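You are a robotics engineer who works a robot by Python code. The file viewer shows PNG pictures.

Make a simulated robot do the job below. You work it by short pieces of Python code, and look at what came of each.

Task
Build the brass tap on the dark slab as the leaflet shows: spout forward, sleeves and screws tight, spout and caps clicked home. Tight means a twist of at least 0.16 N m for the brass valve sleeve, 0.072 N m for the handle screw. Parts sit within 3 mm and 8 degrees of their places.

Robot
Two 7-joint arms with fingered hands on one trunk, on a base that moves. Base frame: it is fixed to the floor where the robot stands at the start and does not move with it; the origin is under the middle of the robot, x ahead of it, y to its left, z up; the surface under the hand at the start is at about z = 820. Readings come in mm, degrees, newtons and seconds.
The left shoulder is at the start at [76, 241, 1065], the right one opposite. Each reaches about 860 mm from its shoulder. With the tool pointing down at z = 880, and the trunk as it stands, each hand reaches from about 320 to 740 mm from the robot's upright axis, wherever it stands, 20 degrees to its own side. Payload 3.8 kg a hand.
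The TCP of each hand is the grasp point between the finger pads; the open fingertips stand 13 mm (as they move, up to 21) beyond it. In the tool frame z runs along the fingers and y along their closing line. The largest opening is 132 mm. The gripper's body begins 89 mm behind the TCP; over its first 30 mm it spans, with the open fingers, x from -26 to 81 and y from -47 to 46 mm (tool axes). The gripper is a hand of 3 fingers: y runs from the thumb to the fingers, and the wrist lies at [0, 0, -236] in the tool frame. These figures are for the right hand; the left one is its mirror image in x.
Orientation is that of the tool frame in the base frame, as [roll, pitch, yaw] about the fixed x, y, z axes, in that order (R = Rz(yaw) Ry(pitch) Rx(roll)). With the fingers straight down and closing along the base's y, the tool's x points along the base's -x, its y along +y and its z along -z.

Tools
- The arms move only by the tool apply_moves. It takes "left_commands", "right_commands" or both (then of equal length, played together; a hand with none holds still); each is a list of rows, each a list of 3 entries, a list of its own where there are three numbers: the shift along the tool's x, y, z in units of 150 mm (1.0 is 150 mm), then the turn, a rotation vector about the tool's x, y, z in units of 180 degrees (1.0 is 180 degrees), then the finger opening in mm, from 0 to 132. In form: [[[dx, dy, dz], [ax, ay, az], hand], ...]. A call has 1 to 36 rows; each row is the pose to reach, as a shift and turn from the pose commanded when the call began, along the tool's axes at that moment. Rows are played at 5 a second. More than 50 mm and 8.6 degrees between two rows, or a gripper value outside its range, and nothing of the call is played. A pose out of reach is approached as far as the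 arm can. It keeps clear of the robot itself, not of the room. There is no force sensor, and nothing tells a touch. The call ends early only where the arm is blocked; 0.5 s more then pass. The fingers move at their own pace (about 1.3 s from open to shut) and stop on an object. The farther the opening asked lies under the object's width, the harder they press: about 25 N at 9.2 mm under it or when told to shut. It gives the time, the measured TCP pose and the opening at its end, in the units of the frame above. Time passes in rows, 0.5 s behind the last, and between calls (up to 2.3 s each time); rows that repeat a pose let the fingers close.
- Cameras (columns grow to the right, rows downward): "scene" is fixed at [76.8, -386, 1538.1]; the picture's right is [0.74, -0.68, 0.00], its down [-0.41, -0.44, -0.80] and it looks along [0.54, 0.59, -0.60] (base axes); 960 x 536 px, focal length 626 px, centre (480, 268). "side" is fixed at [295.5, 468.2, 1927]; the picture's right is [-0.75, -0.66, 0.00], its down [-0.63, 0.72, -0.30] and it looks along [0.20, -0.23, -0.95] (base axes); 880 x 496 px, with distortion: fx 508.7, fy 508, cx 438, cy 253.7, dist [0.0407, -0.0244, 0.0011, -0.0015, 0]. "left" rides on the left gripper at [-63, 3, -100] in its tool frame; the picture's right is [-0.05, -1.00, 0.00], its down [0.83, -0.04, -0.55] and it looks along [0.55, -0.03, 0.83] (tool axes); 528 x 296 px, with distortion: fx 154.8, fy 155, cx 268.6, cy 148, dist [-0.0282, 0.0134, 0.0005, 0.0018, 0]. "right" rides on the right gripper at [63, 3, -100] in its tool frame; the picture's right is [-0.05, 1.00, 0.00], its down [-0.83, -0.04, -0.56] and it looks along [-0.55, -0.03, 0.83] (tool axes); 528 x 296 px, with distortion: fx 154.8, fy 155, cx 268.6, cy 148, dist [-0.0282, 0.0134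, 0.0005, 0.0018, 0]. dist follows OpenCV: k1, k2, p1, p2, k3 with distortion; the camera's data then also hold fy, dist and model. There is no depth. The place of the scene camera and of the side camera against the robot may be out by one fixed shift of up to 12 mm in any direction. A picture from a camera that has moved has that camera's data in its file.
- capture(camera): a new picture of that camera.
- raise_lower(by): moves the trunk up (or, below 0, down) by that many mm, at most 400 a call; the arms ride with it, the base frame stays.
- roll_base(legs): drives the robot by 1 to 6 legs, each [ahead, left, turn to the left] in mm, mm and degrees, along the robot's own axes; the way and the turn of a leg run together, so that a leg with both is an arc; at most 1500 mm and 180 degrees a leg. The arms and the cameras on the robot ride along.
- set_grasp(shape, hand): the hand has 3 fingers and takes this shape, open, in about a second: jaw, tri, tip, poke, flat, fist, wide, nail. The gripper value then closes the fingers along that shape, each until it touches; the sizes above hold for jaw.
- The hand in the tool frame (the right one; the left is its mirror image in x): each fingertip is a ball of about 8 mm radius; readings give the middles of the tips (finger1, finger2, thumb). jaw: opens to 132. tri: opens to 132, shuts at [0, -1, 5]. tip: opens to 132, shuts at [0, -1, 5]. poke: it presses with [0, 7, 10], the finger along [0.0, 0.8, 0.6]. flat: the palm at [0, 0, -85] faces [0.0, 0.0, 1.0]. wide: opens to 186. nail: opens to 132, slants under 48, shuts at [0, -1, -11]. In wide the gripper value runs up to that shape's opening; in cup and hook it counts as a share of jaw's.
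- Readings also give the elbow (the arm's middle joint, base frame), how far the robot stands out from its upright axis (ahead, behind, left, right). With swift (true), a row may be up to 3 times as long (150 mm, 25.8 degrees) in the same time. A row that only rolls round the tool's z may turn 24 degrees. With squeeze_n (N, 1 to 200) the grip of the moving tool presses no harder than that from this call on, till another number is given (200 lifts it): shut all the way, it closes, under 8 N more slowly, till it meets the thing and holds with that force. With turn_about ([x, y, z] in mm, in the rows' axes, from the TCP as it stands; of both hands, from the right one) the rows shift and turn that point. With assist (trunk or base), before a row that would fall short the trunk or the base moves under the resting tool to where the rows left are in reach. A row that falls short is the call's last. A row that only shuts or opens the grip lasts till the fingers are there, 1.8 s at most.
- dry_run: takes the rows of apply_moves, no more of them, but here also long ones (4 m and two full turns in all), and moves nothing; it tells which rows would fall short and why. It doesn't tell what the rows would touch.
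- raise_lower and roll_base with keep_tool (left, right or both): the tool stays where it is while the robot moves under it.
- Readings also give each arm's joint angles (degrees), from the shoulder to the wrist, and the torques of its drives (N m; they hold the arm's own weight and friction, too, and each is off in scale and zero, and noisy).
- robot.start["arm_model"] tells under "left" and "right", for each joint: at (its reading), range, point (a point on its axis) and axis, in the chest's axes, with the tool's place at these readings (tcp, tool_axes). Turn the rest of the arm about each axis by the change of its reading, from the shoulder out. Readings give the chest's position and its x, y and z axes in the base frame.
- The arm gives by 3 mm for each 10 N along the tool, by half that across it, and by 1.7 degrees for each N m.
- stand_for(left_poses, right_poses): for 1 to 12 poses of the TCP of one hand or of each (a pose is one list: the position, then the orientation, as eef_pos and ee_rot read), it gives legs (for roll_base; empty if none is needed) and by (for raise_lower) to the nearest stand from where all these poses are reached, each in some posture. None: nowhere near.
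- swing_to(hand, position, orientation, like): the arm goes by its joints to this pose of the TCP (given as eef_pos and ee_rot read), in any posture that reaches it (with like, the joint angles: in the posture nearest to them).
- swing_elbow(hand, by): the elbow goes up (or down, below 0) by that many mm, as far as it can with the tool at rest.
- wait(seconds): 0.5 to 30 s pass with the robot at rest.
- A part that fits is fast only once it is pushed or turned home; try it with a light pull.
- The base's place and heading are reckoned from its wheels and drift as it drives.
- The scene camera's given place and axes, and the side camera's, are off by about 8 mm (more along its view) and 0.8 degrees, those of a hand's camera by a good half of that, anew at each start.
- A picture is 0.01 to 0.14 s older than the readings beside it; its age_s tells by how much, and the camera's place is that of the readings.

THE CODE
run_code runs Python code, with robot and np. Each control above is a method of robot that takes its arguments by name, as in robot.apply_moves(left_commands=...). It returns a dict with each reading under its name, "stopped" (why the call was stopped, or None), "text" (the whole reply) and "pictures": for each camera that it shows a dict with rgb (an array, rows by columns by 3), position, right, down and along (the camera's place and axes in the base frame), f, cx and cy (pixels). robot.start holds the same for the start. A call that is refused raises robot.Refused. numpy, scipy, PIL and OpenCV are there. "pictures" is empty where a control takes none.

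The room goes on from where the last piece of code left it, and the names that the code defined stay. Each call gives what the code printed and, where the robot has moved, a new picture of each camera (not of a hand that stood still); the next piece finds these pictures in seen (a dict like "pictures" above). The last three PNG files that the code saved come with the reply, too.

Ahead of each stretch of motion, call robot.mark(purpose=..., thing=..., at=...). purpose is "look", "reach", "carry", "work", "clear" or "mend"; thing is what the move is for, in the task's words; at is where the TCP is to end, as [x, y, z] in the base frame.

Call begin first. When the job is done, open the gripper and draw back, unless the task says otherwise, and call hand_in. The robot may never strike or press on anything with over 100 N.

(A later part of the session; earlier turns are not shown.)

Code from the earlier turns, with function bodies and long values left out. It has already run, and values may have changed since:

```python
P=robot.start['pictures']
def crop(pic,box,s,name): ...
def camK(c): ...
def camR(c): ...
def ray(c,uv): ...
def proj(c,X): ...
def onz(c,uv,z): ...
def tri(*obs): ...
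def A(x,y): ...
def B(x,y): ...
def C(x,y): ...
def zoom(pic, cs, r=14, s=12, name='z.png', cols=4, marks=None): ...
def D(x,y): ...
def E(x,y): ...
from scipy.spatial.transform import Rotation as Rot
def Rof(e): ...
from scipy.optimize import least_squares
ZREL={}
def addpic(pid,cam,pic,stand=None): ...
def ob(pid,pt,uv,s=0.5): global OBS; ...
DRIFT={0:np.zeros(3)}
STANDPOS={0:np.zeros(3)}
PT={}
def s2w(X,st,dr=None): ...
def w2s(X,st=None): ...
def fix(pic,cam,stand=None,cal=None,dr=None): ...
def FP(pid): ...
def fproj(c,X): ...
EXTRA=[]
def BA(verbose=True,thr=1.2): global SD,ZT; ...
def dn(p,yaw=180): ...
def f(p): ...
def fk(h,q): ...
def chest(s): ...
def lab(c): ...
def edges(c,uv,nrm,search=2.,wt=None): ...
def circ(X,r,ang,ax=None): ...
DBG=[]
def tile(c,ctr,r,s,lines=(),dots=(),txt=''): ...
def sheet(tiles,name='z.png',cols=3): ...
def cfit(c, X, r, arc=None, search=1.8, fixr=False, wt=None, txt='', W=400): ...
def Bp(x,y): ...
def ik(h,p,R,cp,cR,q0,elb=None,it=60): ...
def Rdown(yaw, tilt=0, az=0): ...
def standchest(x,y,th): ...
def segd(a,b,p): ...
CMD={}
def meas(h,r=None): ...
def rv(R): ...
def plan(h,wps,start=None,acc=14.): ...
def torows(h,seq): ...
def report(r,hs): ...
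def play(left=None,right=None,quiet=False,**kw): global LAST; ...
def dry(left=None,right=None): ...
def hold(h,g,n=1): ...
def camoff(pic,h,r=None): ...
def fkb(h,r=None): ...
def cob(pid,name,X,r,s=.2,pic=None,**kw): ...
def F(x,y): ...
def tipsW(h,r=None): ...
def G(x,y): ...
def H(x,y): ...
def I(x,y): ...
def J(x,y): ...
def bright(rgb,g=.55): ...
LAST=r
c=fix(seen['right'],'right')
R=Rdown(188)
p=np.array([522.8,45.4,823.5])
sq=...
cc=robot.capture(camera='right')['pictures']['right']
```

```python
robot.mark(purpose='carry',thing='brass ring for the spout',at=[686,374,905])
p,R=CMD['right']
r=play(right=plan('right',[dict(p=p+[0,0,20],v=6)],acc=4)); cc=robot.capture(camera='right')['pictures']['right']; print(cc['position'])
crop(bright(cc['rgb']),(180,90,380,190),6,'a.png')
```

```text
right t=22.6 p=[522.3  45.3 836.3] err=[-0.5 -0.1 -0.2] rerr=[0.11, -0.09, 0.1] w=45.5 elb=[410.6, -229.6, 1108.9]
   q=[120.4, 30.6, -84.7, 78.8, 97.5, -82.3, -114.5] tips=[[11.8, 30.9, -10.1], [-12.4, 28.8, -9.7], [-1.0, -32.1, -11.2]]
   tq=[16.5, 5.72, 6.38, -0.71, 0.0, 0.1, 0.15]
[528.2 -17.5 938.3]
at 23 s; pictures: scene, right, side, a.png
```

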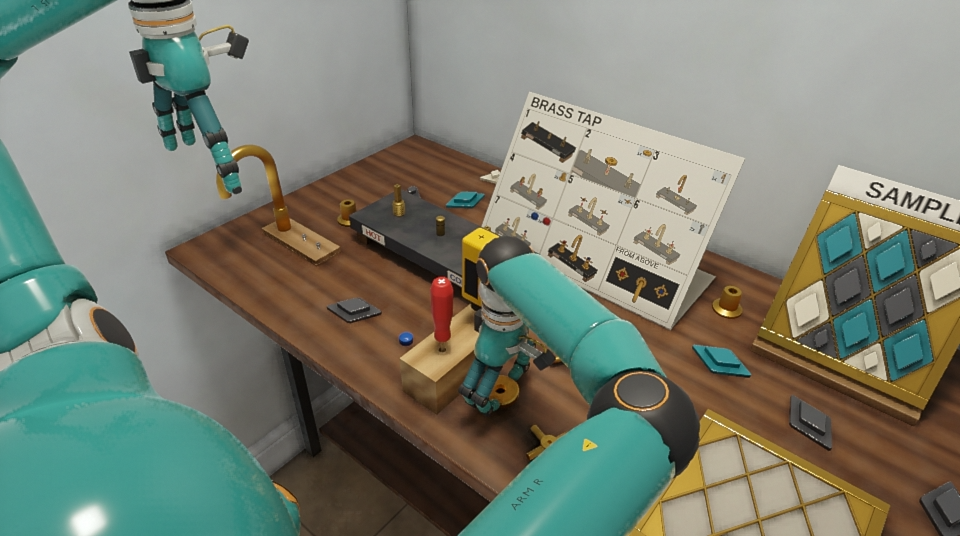

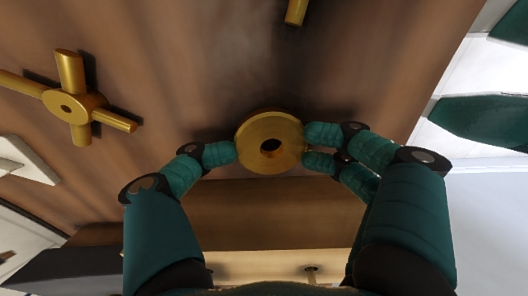

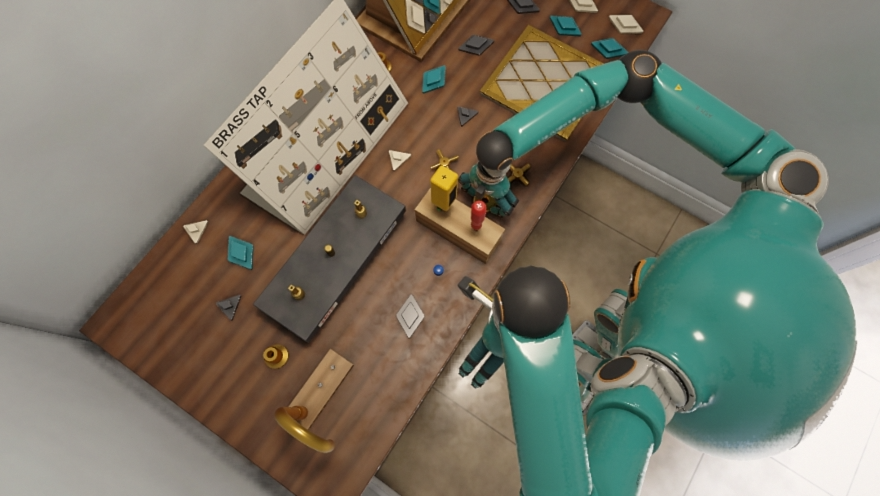

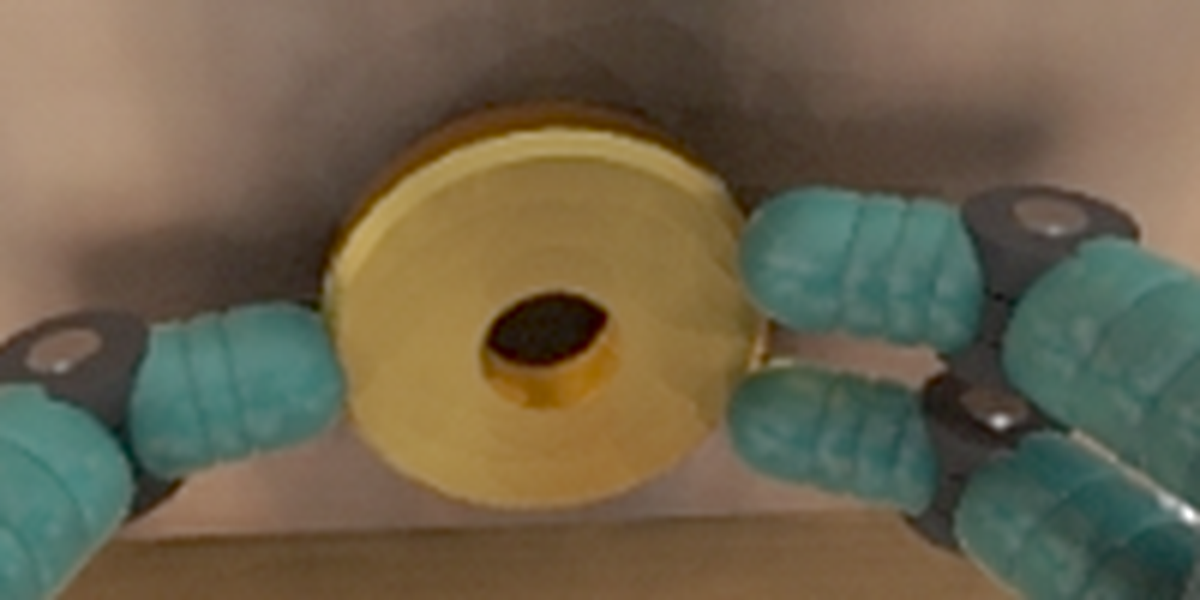

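```python
def revfit(cs,X,parts,tilt=(0,0),free='xyzab',search=2.5,its=5,txt='',W=600,gam=.6,pri=None,R0=None):
    """cs: camera or list; parts: per camera list of (r,dz,arcs,wt); angles: 0 = far side from the camera. kind 'side': silhouette lines"""
    if isinstance(cs,dict): cs=[cs];parts=[parts]
    p=np.r_[X,tilt].astype(float); p00=p.copy(); m=np.array([k in free for k in 'xyzab'])
    R0=np.eye(3) if R0 is None else R0
    def frame(p): return Rot.from_rotvec(np.radians([p[3],p[4],0])).as_matrix()@R0
    def model(c,p,part,eps=0):
        A_=frame(p); v=A_.T@(p[:3]-c['position']); a0=np.degrees(np.arctan2(v[1],v[0]))
        if part[0]=='side':
            _,r0,z0,r1,z1,sg=part[:6]; t=np.linspace(0,1,14)+eps*.01; rr=r0+(r1-r0)*t; zz=z0+(z1-z0)*t; d=np.hypot(v[0],v[1])
            k=(r1-r0)/(z1-z0); ca=np.clip((rr+k*(-v[2]-zz))/d,-1,1); a=np.radians(a0+180)+sg*np.arccos(ca)
            Q=np.c_[rr*np.cos(a),rr*np.sin(a),zz]; return fproj(c,p[:3]+Q@A_.T),fproj(c,p[:3]+np.c_[0*zz,0*zz,zz]@A_.T)
        r,dz,arcs=part[:3]; ang=a0+eps+np.concatenate([np.arange(a,b+.1,6.) for a,b in np.atleast_2d(arcs)])
        cx=p[:3]+A_[:,2]*dz; return fproj(c,circ(cx,r,ang,A_)),fproj(c,cx[None])
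    for it in range(its):
        data=[]
        for c,pl in zip(cs,parts):
            for part in pl:
                uv,ct=model(c,p,part); t=model(c,p,part,1)[0]-uv; n=np.c_[t[:,1],-t[:,0]]; n/=np.linalg.norm(n,axis=1)[:,None]; n*=np.sign(((uv-ct)*n).sum(1))[:,None]
                d,g=edges(c,uv,n,search if it<2 else min(search,1.2),part[-1]); data.append((c,part,uv+n*d[:,None],n,np.minimum(g/(np.median(g)+1e-6),1)))
        def f(q):
            pp=p.copy(); pp[m]=q
            return np.concatenate([w*((model(c,pp,part)[0]-tg)*n).sum(1) for c,part,tg,n,w in data]+[(pp-p00)*(1e-3 if pri is None else np.array(pri))])
        rs=least_squares(f,p[m],loss='cauchy',f_scale=.3); p[m]=rs.x
    for c,pl in zip(cs,parts):
        Ls=[model(c,p,part)[0] for part in pl]; al=np.vstack(Ls); u=(al.min(0)+al.max(0))/2; rr=int(np.abs(al-u).max()*1.3+6)
        cb=dict(c,rgb=bright(c['rgb'],gam)); DBG.append(tile(cb,u,rr,W/(2*rr+1),Ls,np.vstack([d[2] for d in data if d[0] is c]),txt))
    return p,round(float(np.median(np.abs(rs.fun))),2)
DBG.clear()
c=fix(cc,'right')
ringparts=[(8.45,0,(0,354),None),(25.2,0,[(-50,50),(135,225)],None),(8.45,-9,(-55,55),None),(27.3,-2.5,(125,235),(-1,-1,0)),]
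for t0 in[(0,0),(0,-8),(0,8)]:
    print(revfit(c,[521.5,45.5,847],ringparts,tilt=t0,search=2.))
sheet(DBG,'a.png',2)
crop(bright(seen['scene']['rgb'],.7),(450,350,550,440),11,'b.png')
```

```text
(array([522.6,  46.3, 846.2,   0.4,  -6.3]), 0.08)
(array([522.6,  46.3, 846.2,   0.4,  -6.3]), 0.08)
(array([522.6,  46.3, 846.2,   0.4,  -6.3]), 0.08)
at 23 s; pictures: a.png, b.png
```

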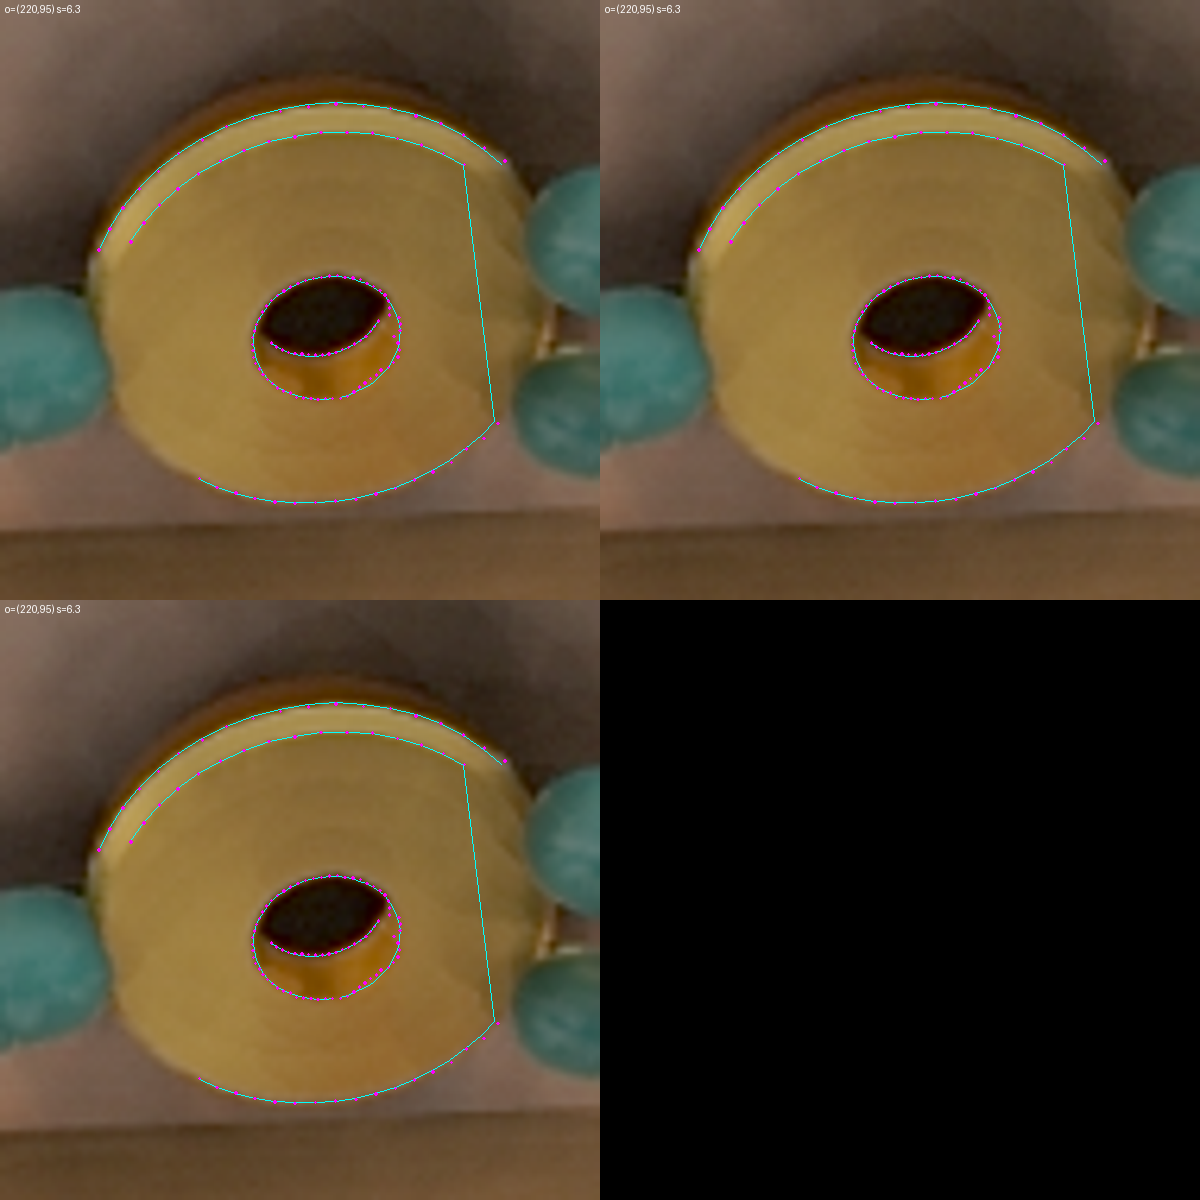

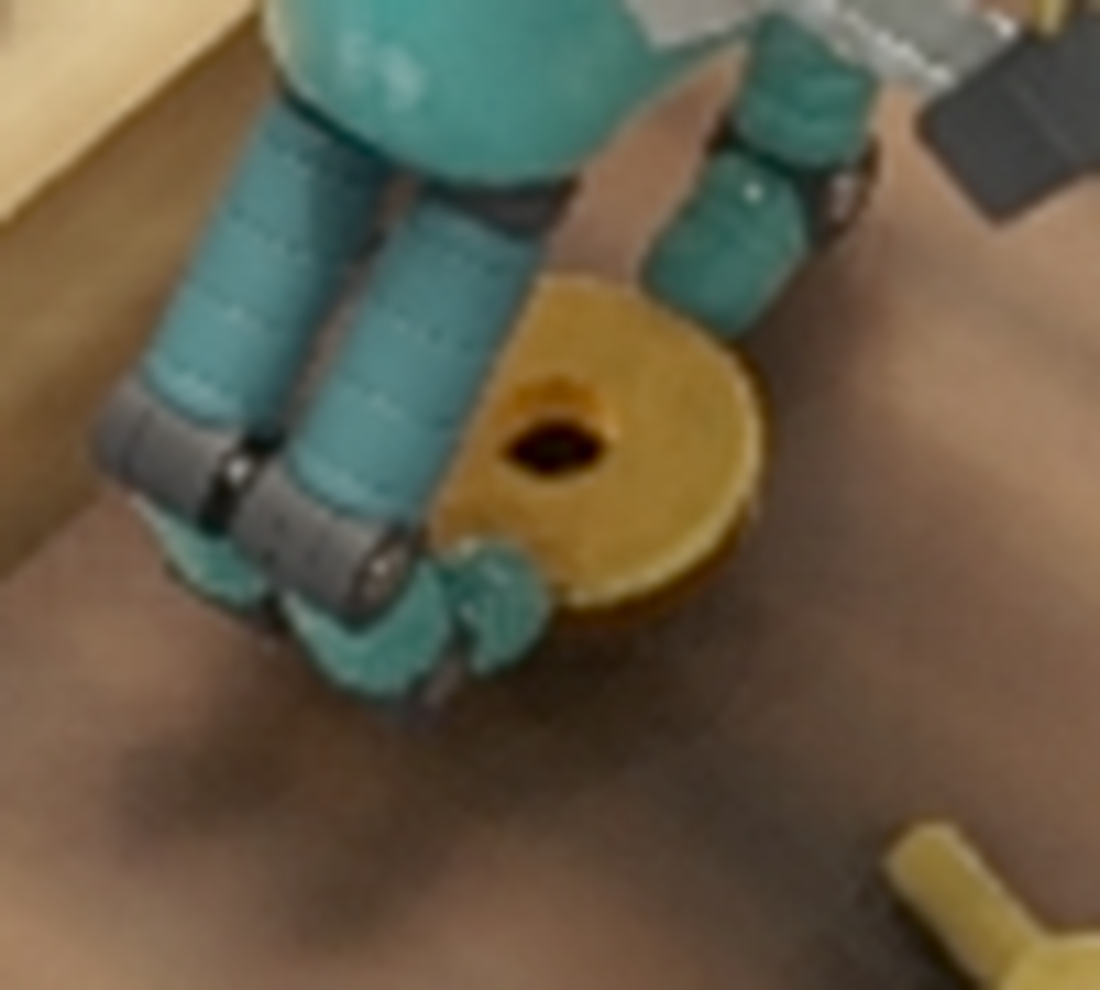

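```python
DBG.clear()
print(revfit(fix(seen['right'],'right'),[522.6,46.3,846.2],ringparts,tilt=(0,-6),search=2.))
for k in range(3):
    r=robot.capture(camera='right'); print(r.get('t'),revfit(fix(r['pictures']['right'],'right'),[522.6,46.3,846.2],ringparts,tilt=(0,-6),search=2.))
```

```text
(array([522.6,  46.2, 846.3,   0.4,  -6.3]), 0.09)
None (array([522.6,  46.2, 846.3,   0.3,  -6.2]), 0.08)
None (array([522.6,  46.2, 846.2,   0.4,  -6.3]), 0.08)
None (array([522.6,  46.2, 846.3,   0.4,  -6.3]), 0.08)
at 23 s; pictures: none, as the robot has not moved
```

```python
p,R=CMD['right']; Rlev=Rot.from_rotvec(np.radians([-0.4,6.3,0])).as_matrix()@R
sq=plan('right',[dict(p=p+[0,0,90],b=40,v=30),dict(p=[512,42,1080],R=Rlev,b=35,v=34),dict(p=[497,150,1082],v=30)],acc=8)
dry(right=sq); print(len(sq)); r=play(right=sq)
```

```text
every row is in reach
right fingertips at the last pose, as now bent (base frame): [[470.0, 134.0, 1095.0], [468.0, 158.0, 1095.0], [530.0, 155.0, 1090.0]]
15
right t=26.2 p=[ 496.5  147.8 1082.5] err=[-0.5 -2.2  0.5] rerr=[-0.24, -0.33, -0.18] w=45.6 elb=[318.5, -42.3, 1211.5]
   q=[147.4, 0.7, -74.4, 15.2, 109.6, -113.6, -136.9] tips=[[11.8, 29.6, -10.7], [-12.2, 28.9, -11.2], [-0.4, -32.7, -11.1]]
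   tq=[14.73, 10.58, 1.74, -1.76, 0.06, 0.04, 0.1]
at 26 s; pictures: scene, right, side
```

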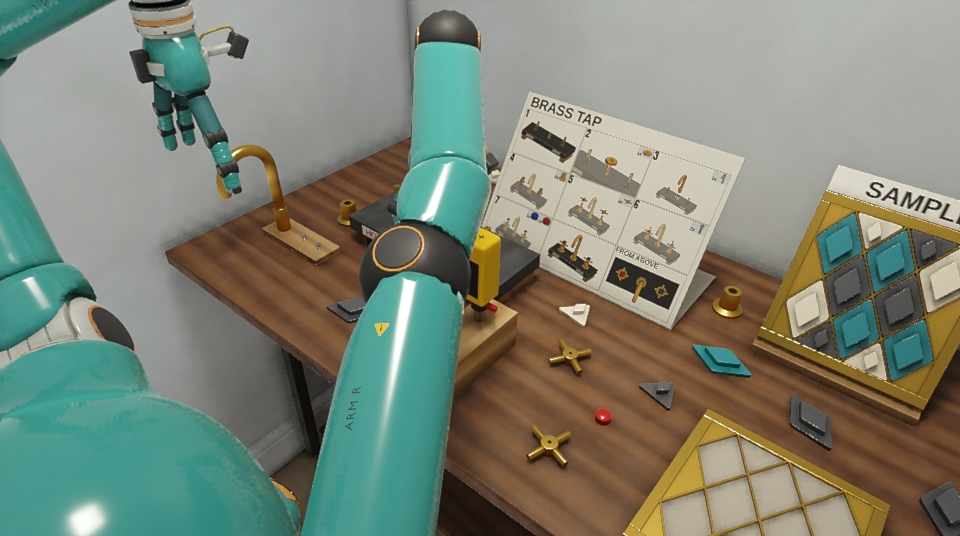

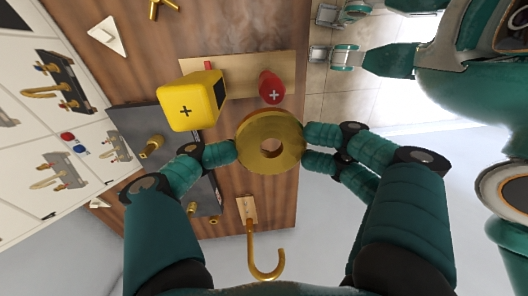

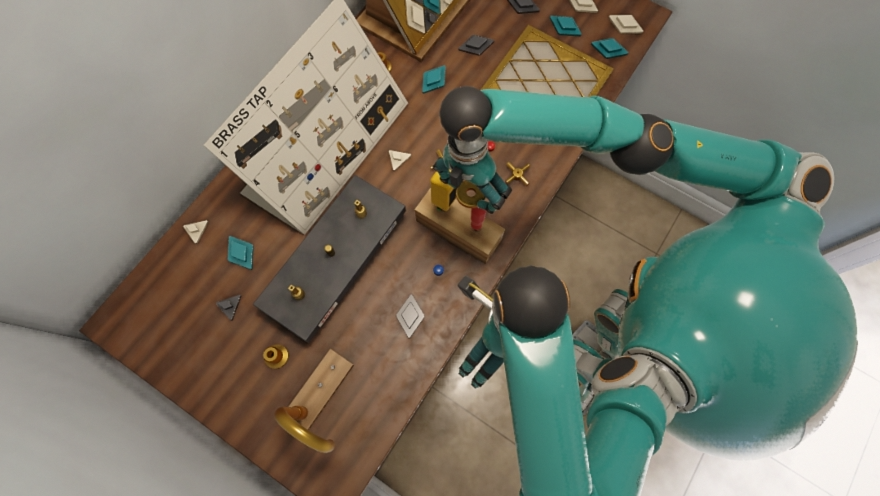

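```python
addpic('right4','right',seen['right']); DBG.clear()
c=FP('right4'); pT,RT=meas('right')
print(revfit(c,pT+RT@np.array([-1,0,-9]),ringparts,tilt=(0,0),search=2.))
crop(seen['right'],(80,0,300,160),5.5,'b.png'); crop(seen['right'],(160,160,320,296),7,'c.png'); sheet(DBG,'a.png')
cp,cR=chest(LAST); print(cp,cR)
qr=np.array(LAST['right_joint angles']); ql=np.array([140,10,-100,70,-60,65,0.])
for st in[(185,145,4),(195,150,4),(195,150,6),(200,140,7),(190,150,7)]:
    c_,R_,tor=standchest(*st); o=[]
    for h,n,p,R in[('right','mid',(686,374,925),Rlev),('right','midlow',(686,374,880),Rlev),('left','red',(609,-79,820),Rdown(90)),('left','drvcold',(701,266,1120),Rdown(90)),('right','far',(966,-73,850),Rdown(125,35,215))]:
        q,err,W=ik(h,p,R,c_,R_,qr if h=='right' else ql); o.append(f"{n}: err{err:.0f} q4={q[3]:.0f}")
    print(st,o,'Lsh',c_+R_@[36,240,7])
```

```text
(array([ 497.8,  147.4, 1090. ,    1.5,    1.4]), 0.14)
[  40.8   -0.4 1075.2] [[ 0.9  0.   0.4]
 [ 0.   1.   0. ]
 [-0.4  0.   0.9]]
(185, 145, 4) ['mid: err4 q4=11', 'midlow: err1 q4=11', 'red: err0 q4=52', 'drvcold: err0 q4=74', 'far: err0 q4=58'] Lsh [ 244.2  389.3 1065.3]
(195, 150, 4) ['mid: err0 q4=26', 'midlow: err0 q4=30', 'red: err0 q4=53', 'drvcold: err0 q4=76', 'far: err0 q4=62'] Lsh [ 254.2  394.3 1065.3]
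(195, 150, 6) ['mid: err0 q4=35', 'midlow: err0 q4=38', 'red: err0 q4=50', 'drvcold: err0 q4=74', 'far: err0 q4=65'] Lsh [ 245.6  396.2 1065.3]
(200, 140, 7) ['mid: err0 q4=35', 'midlow: err0 q4=38', 'red: err0 q4=54', 'drvcold: err0 q4=75', 'far: err0 q4=68'] Lsh [ 246.3  387.1 1065.3]
(190, 150, 7) ['mid: err0 q4=35', 'midlow: err0 q4=38', 'red: err0 q4=46', 'drvcold: err0 q4=71', 'far: err0 q4=64'] Lsh [ 236.3  397.1 1065.3]
at 26 s; pictures: b.png, c.png, a.png
```

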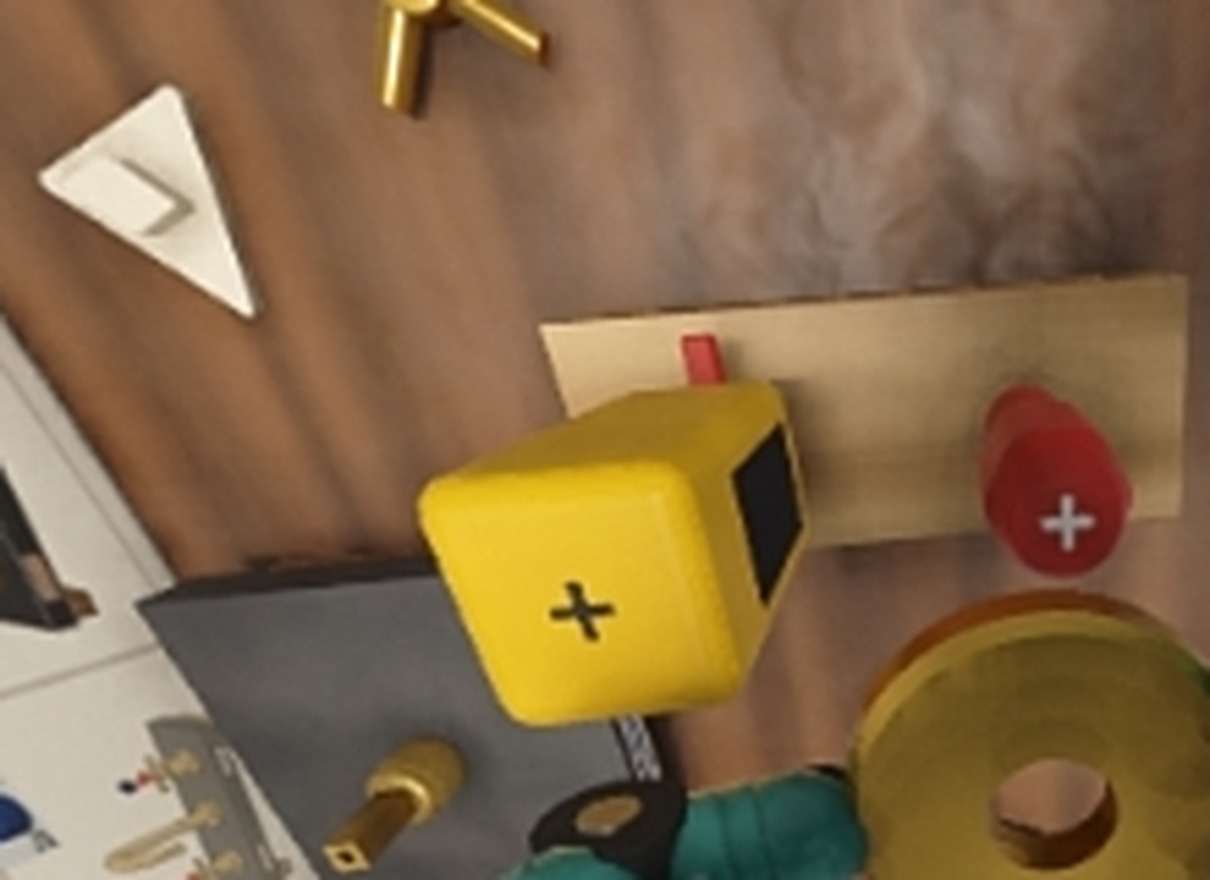

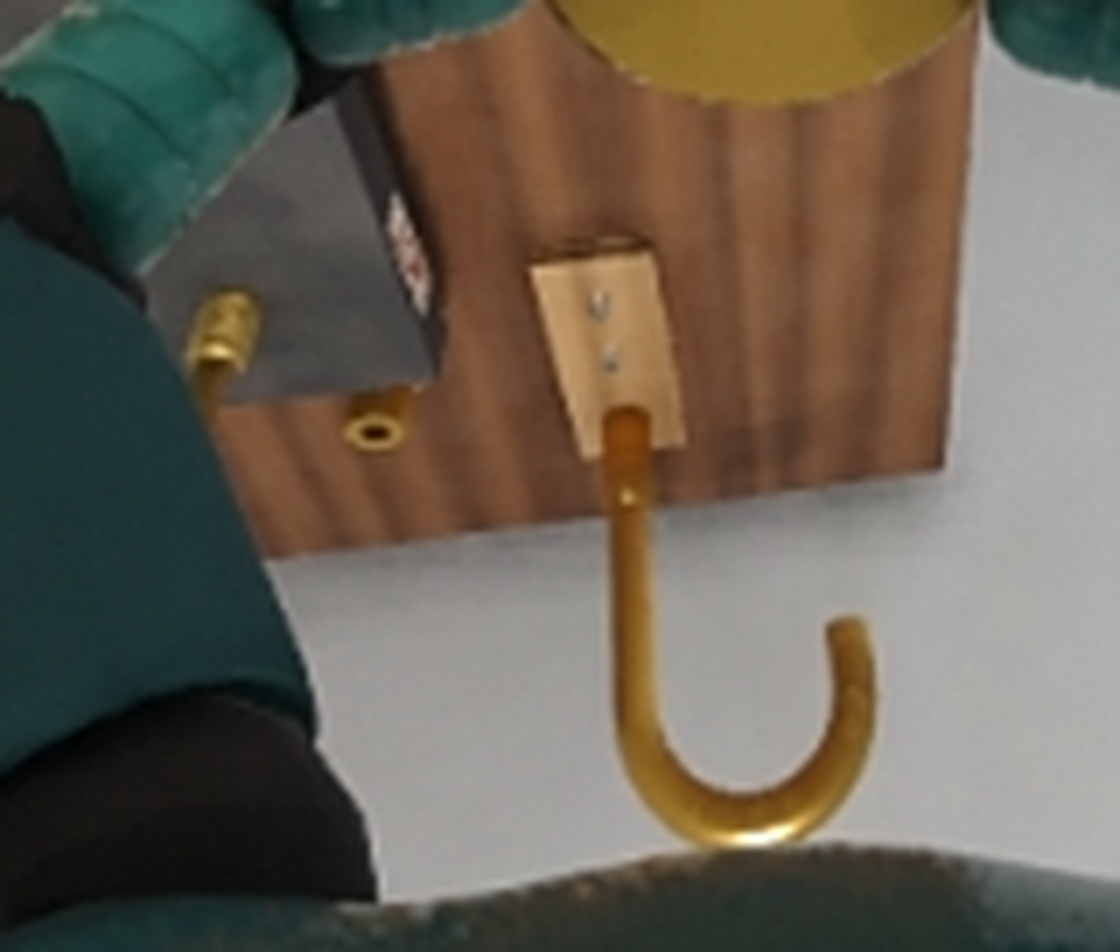

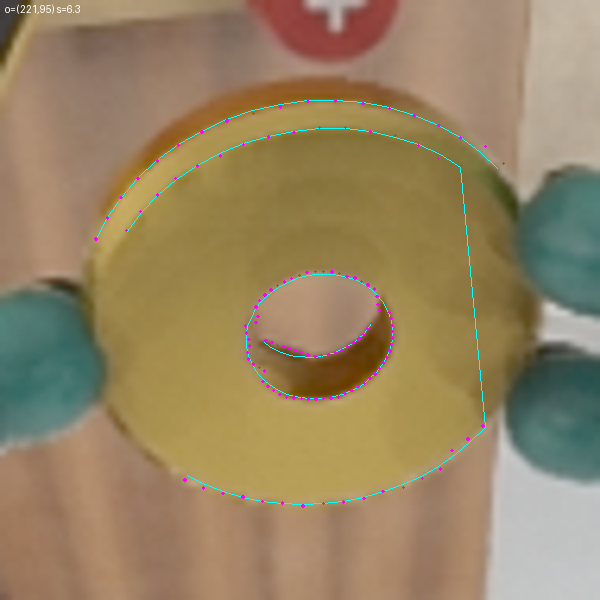

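```python
def K1(x,y): return (80+x/5.5-.5,y/5.5-.5)
def K2(x,y): return (160+x/7-.5,160+y/7-.5)
for n,uv in{'yel':K1(581,611),'red_drv':K1(1067,522),'blk3':K1(539,325),'blk2':K1(1188,277),'blk':K1(1180,516),'slabBR':K1(135,605),'cold_top':K1(345,856),'triA':K1(173,80),'triB':K1(252,322),'triC':K1(36,179),
 'boardc':K2(530,267),'boardd':K2(651,252),'sleeveL_top':K2(375,431),'slabFL':K2(433,378),'tabFL':K2(945,468),'sp_tip':K2(846,622)}.items(): ob('right4',n,uv,.5)
ob('side0','cold_top',B(493,159)); ob('right3','tabFL',H(1099,1069)); ob('scene0','tabFL',(165.5,251.5),.8); ZREL['tabFL']=(0,1)
ob('scene0','sp_tip',(225.3,195),1); ob('side0','sp_tip',(328.5,443.5),1)
EXTRA.append(lambda X:(X('cold_top')[2]-X('hot_top')[2])/.2)
BA()
for n in('hot_top','mid_top','cold_top','tabFL','sp_tip','sleeveL_top','screw1','screw2'): print(n,PT[n],SD[n])
pre=LAST
r=robot.roll_base(legs=[[203.0,137.0,6.2]]); LAST=r; print(r['text'])
```

```text
scene [-4.04, -1.62, 1.85, -0.51, 0.72, -0.31] sd [2.11, 1.85, 1.34, 0.11, 0.14, 0.08]
side [4.88, 3.55, -0.14, -0.23, -0.29, 0.26] sd [2.7, 2.55, 2.46, 0.13, 0.14, 0.13]
left [-0.12, -1.83, 5.55, 0.06, -0.02, 0.08] sd [1.3, 1.05, 1.31, 0.39, 0.38, 0.33]
right [-1.78, 1.45, 0.72, -0.26, -0.03, 0.35] sd [0.37, 0.39, 0.56, 0.05, 0.09, 0.1]
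ZT 821.0 0.8 {} cost 95.7 n 139
  res scene0 slabFL [-0.2  1.2]
  res side0 slabFL [-1.1 -0.9]
  res right0 blkb [-1.4 -0.3]
  res right1 h2 [1.  0.7]
  res right0 triC [-1.6 -1.4]
hot_top [671.6 482.4 940.1] [1.3 1.4 1.4]
mid_top [685.7 373.5 914.1] [1.1 1.2 1.1]
cold_top [701.5 264.1 940.1] [1.1 1.1 1.4]
tabFL [303.9 748.3 821.1] [1.8 2.9 1.3]
sp_tip [407.3 636.4 953.9] [1.5 2.2 1.9]
sleeveL_top [633.6 609.5 860.6] [1.4 1.6 1.5]
screw1 [516.7 587.8 842.9] [1.4 1.5 1.6]
screw2 [522.4 545.3 842.9] [1.3 1.4 1.6]
t: 28.4
left_eef_pos: [456.9, 504.7, 1187.8]
left_ee_rot: [-180.0, -0.1, -174.3]
left_width: 132.1
left_shape: jaw
left_fingertips: [[-12.5, 74.1, 4.7], [12.4, 74.2, 5.0], [0.1, -74.8, 3.3]]
left_joint angles: [50.9, 132.2, 18.6, 104.3, -36.0, 114.2, -50.3]
left_joint torques: [2.73, 8.24, 3.53, -3.72, -0.02, 0.07, -0.03]
left_elbow: [230.8, 639.4, 1278.9]
right_eef_pos: [680.5, 344.9, 1082.8]
right_ee_rot: [173.9, 0.3, -76.4]
right_width: 45.6
right_shape: nail
right_fingertips: [[12.6, 29.3, -11.2], [-12.2, 28.9, -11.2], [-0.5, -33.1, -9.7]]
right_joint angles: [147.4, 0.8, -74.4, 15.2, 109.6, -113.6, -136.9]
right_joint torques: [15.34, 9.96, 1.47, -1.97, 0.08, -0.15, 0.02]
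right_elbow: [523.6, 135.7, 1212.3]
trunk travel left (down, up): [-376.0, 106.0]
robot x, y, heading: [200.0, 149.1, 5.8]
stands out: [580.0, 280.0, 563.0, 314.0]
chest position: [241.3, 153.3, 1073.7]
chest axes: [[0.8887, 0.0883, -0.45], [-0.0991, 0.9951, -0.0004], [0.4477, 0.0449, 0.893]]
at 28 s; pictures: scene, right, left, side
```

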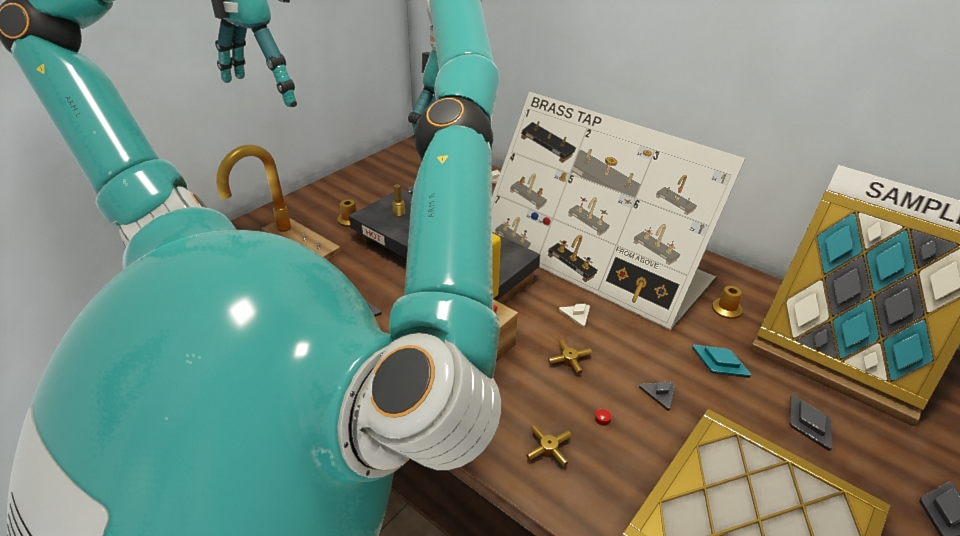

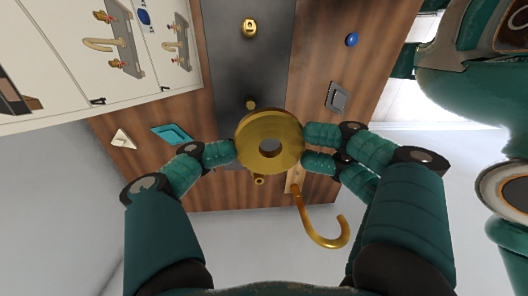

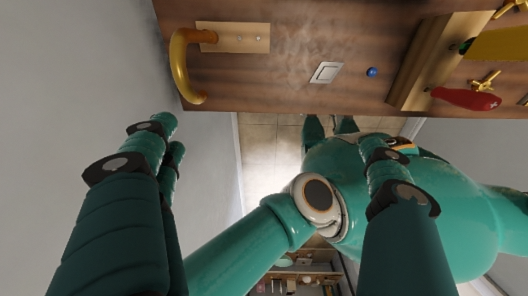

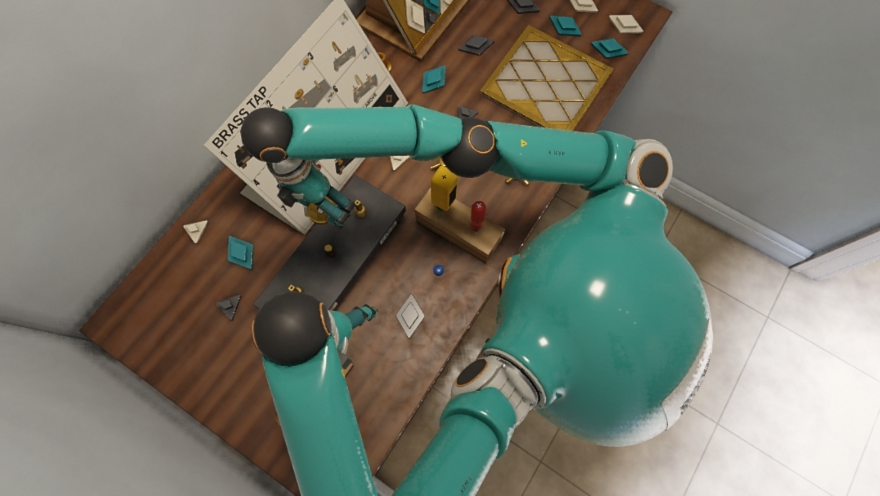

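```python
STAND=1; DRIFT[1]=np.zeros(3); STANDPOS[1]=np.array([200.,149.,0])
def rebase(pre,post):
    a=np.array(pre['robot x, y, heading']);b=np.array(post['robot x, y, heading']); Rz=Rot.from_euler('z',b[2]-a[2],degrees=True).as_matrix()
    for h in CMD:
        p,R=CMD[h]; CMD[h]=(Rz@(p-np.r_[a[:2],0])+np.r_[b[:2],0],Rz@R)
rebase(pre,LAST); report(LAST,['left','right'])
addpic('right5','right',seen['right']); addpic('left5','left',seen['left']); addpic('scene5','scene',seen['scene']); addpic('side5','side',seen['side'])
def overlay(pid,names,r=12,s=12,name='z.png',cols=4,gam=.7):
    c=FP(pid); T=[]
    for n in names:
        u=proj(c,PT[n])
        if 0<u[0]<c['rgb'].shape[1] and 0<u[1]<c['rgb'].shape[0]:
            T.append(tile(dict(c,rgb=bright(c['rgb'],gam)),u,r,s,[[u+[-.8,0],u+[.8,0]],[u+[0,-.8],u+[0,.8]]],txt=f"{n} {u[0]:.1f},{u[1]:.1f}"))
    sheet(T,name,cols)
overlay('right5',['mid_top','cold_top','sleeveL_top','blue','tabFL','sp_tip','leafTL'],name='a.png')
overlay('left5',['screw1','screw2','boardc','boardd','blue','tabFL','sp_tip','red_drv','blk','blkb','h1','h2'],name='b.png')
print(camoff(seen['left'],'left')[0],camoff(seen['right'],'right')[0])
```

```text
left t=28.4 p=[ 456.9  504.7 1187.8] err=[ 1.2 -1.1 -0.1] rerr=[-0.01, 0.1, -0.3] w=132.1 elb=[230.8, 639.4, 1278.9]
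   q=[50.9, 132.2, 18.6, 104.3, -36.0, 114.2, -50.3] tips=[[-12.5, 74.1, 4.7], [12.4, 74.2, 5.0], [0.1, -74.8, 3.3]]
   tq=[2.73, 8.24, 3.53, -3.72, -0.02, 0.07, -0.03]
right t=28.4 p=[ 680.5  344.9 1082.8] err=[ 1.3 -4.7  0.8] rerr=[-0.13, -0.23, -0.37] w=45.6 elb=[523.6, 135.7, 1212.3]
   q=[147.4, 0.8, -74.4, 15.2, 109.6, -113.6, -136.9] tips=[[12.6, 29.3, -11.2], [-12.2, 28.9, -11.2], [-0.5, -33.1, -9.7]]
   tq=[15.34, 9.96, 1.47, -1.97, 0.08, -0.15, 0.02]
[-64.7   4.4 -99.9] [ 62.7   2.7 -99.8]
at 28 s; pictures: a.png, b.png
```

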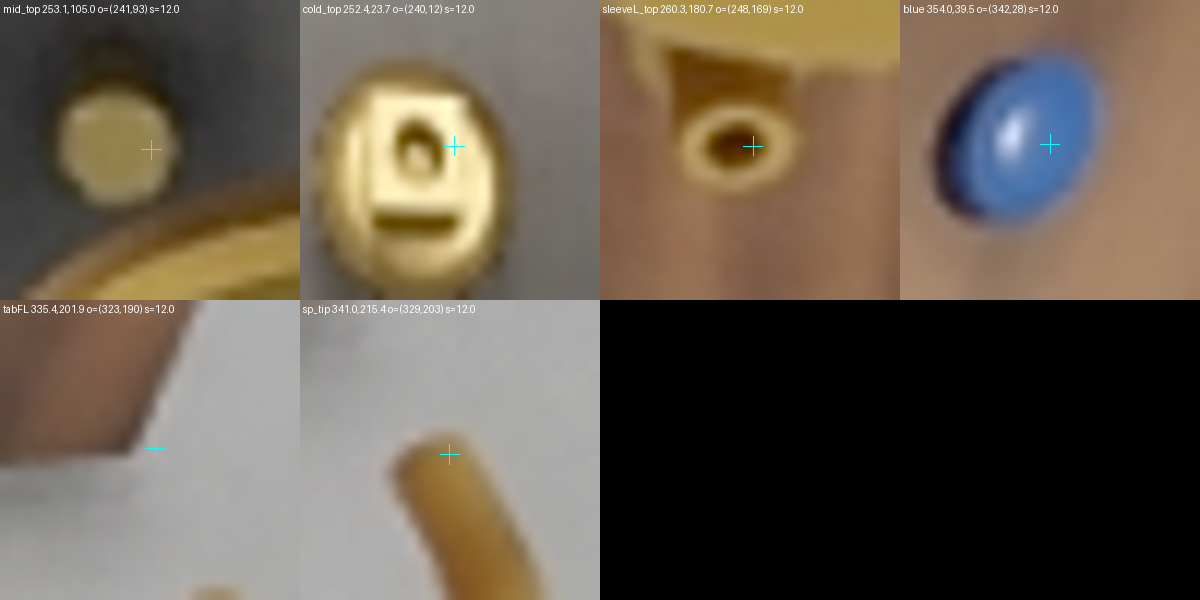

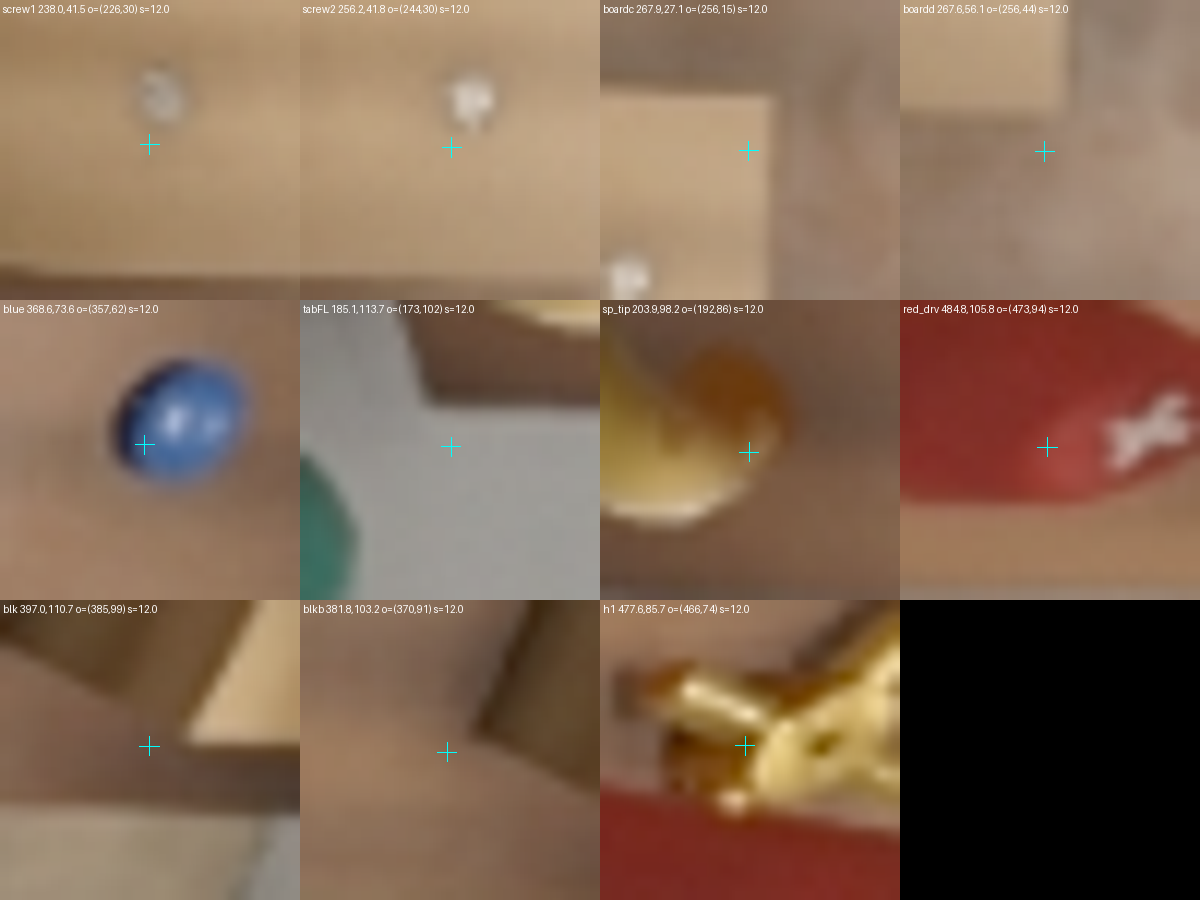

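```python
for n,uv in{'cold_top':(249.3,24.2),'sleeveL_top':(258.9,180.75),'tabFL':(333.4,202.4),'sp_tip':(338.9,215.2),'blue':(352.75,39.2)}.items(): ob('right5',n,uv,.5 if n not in('blue','sp_tip') else .9)
DBG.clear(); cob('right5','mid_top',onz(FP('right5'),(250.3,104.75),914),7,wt=(-1,-1,0),W=300,s=.25)
for n,uv in{'screw1':(239.1,37.6),'screw2':(257.7,37.7),'boardc':(270.0,22.25),'boardd':(269.5,52.8),'blue':(371.9,71.9),'tabFL':(182.9,110.4),'red_drv':(493.3,104.5),'blk':(400.1,110.3),'blkb':(383.8,101.75),'h1':(484,85.6)}.items(): ob('left5',n,uv,.5)
cob('side0','mid_top',PT['mid_top'],7,wt=(-1,-1,0),W=300,s=.25)
BA()
for n in('hot_top','mid_top','cold_top','tabFL','sp_tip','sleeveL_top','screw1','screw2'): print(n,PT[n],SD[n],w2s(PT[n]))
def ballov(pid,h,r=None):
    c=FP(pid); r=LAST if r is None else r; p,R=meas(h,r); T=[]
    for t in r[h+'_fingertips']:
        X=s2w(p+R@np.array(t),STAND)[0]; T.append(tile(dict(c,rgb=bright(c['rgb'],.7)),proj(c,X),16,9,[proj(c,circ(X,8,np.arange(0,361,10),Rot.align_vectors([(X-c['position'])],[[0,0,1]])[0].as_matrix()))],txt=pid))
    return T
sheet(DBG+[DBG[0]]+ballov('left5','left')+ballov('scene5','left')+ballov('side5','left'),'a.png')
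```

```text
right5 mid_top [250.3 104.9] [690.7 374.  914. ] 8.0 0.06
side0 mid_top [327.8 247.8] [686.3 373.2 914.1] 6.66 0.05
scene [-4.24, -0.77, 1.47, -0.44, 0.74, -0.29] sd [2.05, 1.78, 1.32, 0.11, 0.13, 0.08]
side [5.52, 3.59, -0.1, -0.21, -0.32, 0.31] sd [2.65, 2.43, 2.09, 0.13, 0.13, 0.13]
left [0.04, -2.59, 8.22, -0.1, -0.37, -0.46] sd [0.99, 0.86, 1.01, 0.16, 0.16, 0.15]
right [-1.78, 1.54, 0.25, -0.3, -0.05, 0.39] sd [0.36, 0.38, 0.54, 0.05, 0.09, 0.1]
ZT 821.1 0.8 {1: [-3.7, -2.56, 0.2]} cost 107.0 n 155
  res scene0 slabFL [-0.1  1.3]
  res side0 slabFL [-1.2 -0.9]
  res right0 blkb [-1.4 -0.2]
  res right1 h2 [1.  0.7]
  res right0 triC [-1.6 -1.4]
hot_top [671.8 482.1 941. ] [1.3 1.3 1.3] [676.6 483.  941. ]
mid_top [686.2 373.  914.9] [0.8 0.9 1. ] [690.7 373.9 914.9]
cold_top [701.3 264.2 941. ] [0.8 0.9 1.3] [705.4 265.  941. ]
tabFL [304.6 752.9 820.7] [1.8 2.  1.2] [310.4 755.1 820.7]
sp_tip [407.8 636.2 954.3] [1.5 2.  1.6] [413.3 638.  954.3]
sleeveL_top [633.7 608.8 861.8] [1.3 1.5 1.4] [639.  609.9 861.8]
screw1 [516.8 587.5 844. ] [1.3 1.2 1.4] [522.1 588.9 844. ]
screw2 [522.7 545.  843.9] [1.2 1.2 1.4] [527.8 546.4 843.9]
at 28 s; pictures: a.png
```

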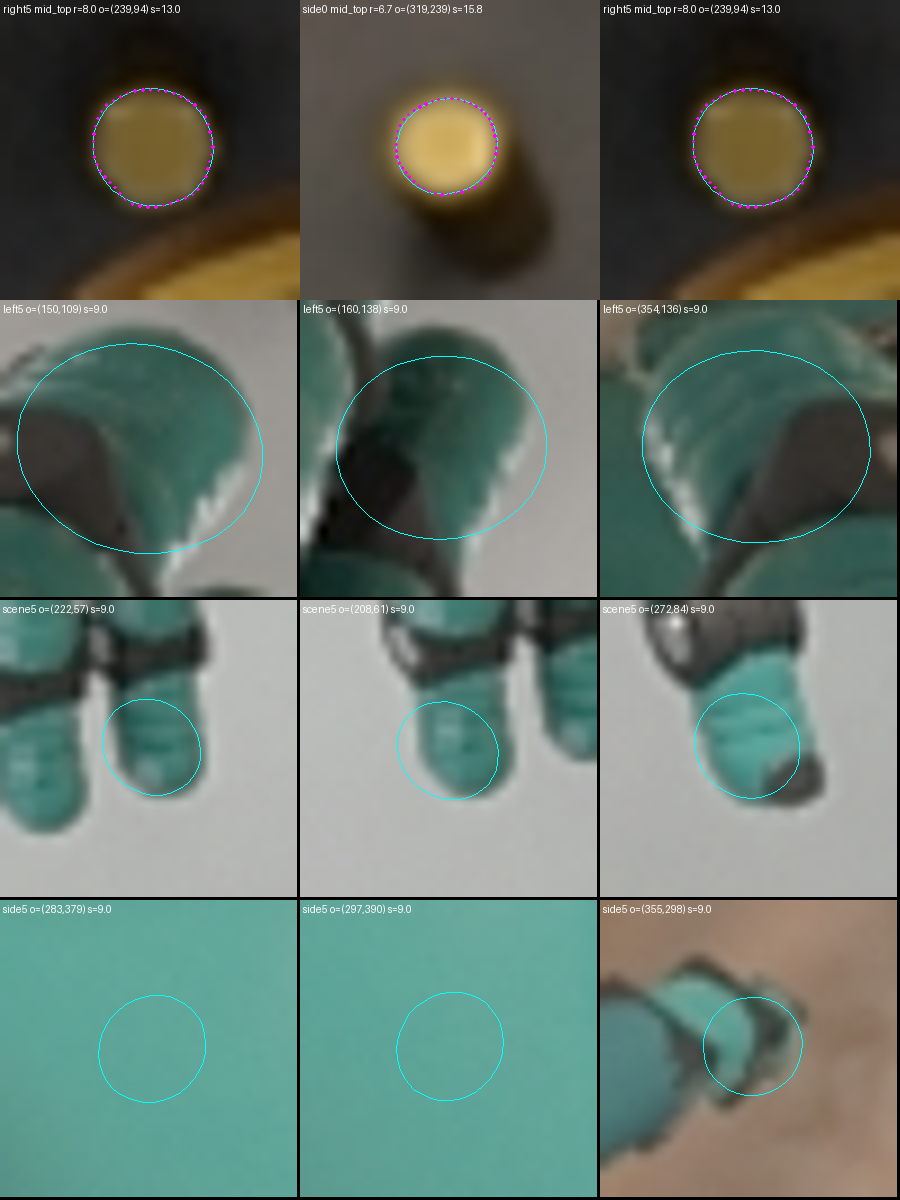

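```python
POFF={'right':np.array([62.5,3.3,-100.5]),'left':np.array([-62.5,3.3,-100.5])}
ROFF={'right':Rdown(90).T@camR(P['right']),'left':Rdown(90).T@camR(P['left'])}
print(np.round(ROFF['right'],4).T.tolist(),np.round(ROFF['left'],4).T.tolist())
def camtool(pic,h):
    R=camR(pic)@ROFF[h].T; U,_,Vt=np.linalg.svd(R); R=U@Vt
    return np.array(pic['position'])-R@POFF[h],R
def poses(h,pic):
    a=camtool(pic,h);b=meas(h);c_=fkb(h)
    print(h,'cam',a[0],'read',b[0],'fk',c_[0],'cmd',CMD[h][0],'| rot vs cmd',[np.round(rv(x[1]@CMD[h][1].T),2).tolist() for x in(a,b,c_)])
poses('right',seen['right']);poses('left',seen['left'])
def intool(h,pic,Xw):
    p,R=camtool(pic,h); return R.T@(w2s(Xw)-p)
def tiltR(t): return Rot.from_rotvec(np.radians([t[0],t[1],0])).as_matrix()
DBG.clear(); c=FP('right5'); p,R=camtool(seen['right'],'right')
f5,e=revfit(c,s2w(p+R@[-1,0,-8],1)[0],ringparts,search=2.); print(f5,e); sheet(DBG,'a.png')
rg=intool('right',seen['right'],f5[:3]); print('ring top in tool',rg)
Rp=tiltR(-f5[3:]*0.7)@R
post=w2s(PT['mid_top'])
tgt=post+[0,0,9+5]-Rp@rg; print(tgt)
CMD['right']=(CMD['right'][0]+[1.5,-2.2,0],Rot.from_euler('z',-.3,degrees=True).as_matrix()@CMD['right'][1])
CMD['left']=(CMD['left'][0]+[0,-1,0],Rot.from_euler('z',-.3,degrees=True).as_matrix()@CMD['left'][1])
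sq=plan('right',[dict(p=tgt+[0,0,50],R=Rp,v=34),dict(p=tgt,v=18)],acc=8); dry(right=sq)
robot.mark(purpose='carry',thing='brass ring for the spout',at=[691,374,880])
r=play(right=sq)
```

```text
[[-0.0523, 0.9987, -0.0016], [-0.8306, -0.0444, -0.555], [-0.5543, -0.0277, 0.8319]] [[-0.0527, -0.9986, -0.0006], [0.8308, -0.0435, -0.5548], [0.5541, -0.0298, 0.832]]
right cam [ 680.9  344.7 1082. ] read [ 680.5  344.9 1082.8] fk [ 680.4  345.5 1081.1] cmd [ 679.2  349.6 1082. ] | rot vs cmd [[-0.19, -0.13, -0.36], [-0.13, -0.23, -0.37], [-0.12, -0.21, -0.4]]
left cam [ 458.9  506.  1187.2] read [ 456.9  504.7 1187.8] fk [ 457.6  505.6 1186.5] cmd [ 455.7  505.8 1187.9] | rot vs cmd [[-0.03, 0.12, -0.38], [-0.01, 0.1, -0.3], [0.02, -0.02, -0.25]]
[ 677.7  345.6 1090.2    1.1    2.1] 0.08
ring top in tool [-1.5 -0.7 -8.3]
[689.7 372.  920.7]
every row is in reach
right fingertips at the last pose, as now bent (base frame): [[665.0, 351.0, 935.0], [659.0, 375.0, 934.0], [722.0, 377.0, 928.0]]
right t=30.7 p=[690.6 370.2 922.5] err=[ 0.9 -1.8  1.8] rerr=[-0.1, -0.21, -0.0] w=45.6 elb=[570.7, 117.1, 1135.8]
   q=[131.2, 2.9, -78.1, 36.6, 103.8, -96.9, -125.7] tips=[[12.6, 29.3, -11.2], [-12.2, 28.9, -11.2], [-0.5, -33.1, -9.7]]
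   tq=[16.74, 6.93, 3.55, -1.14, -0.05, 0.09, 0.1]
at 31 s; pictures: scene, right, side, a.png
```

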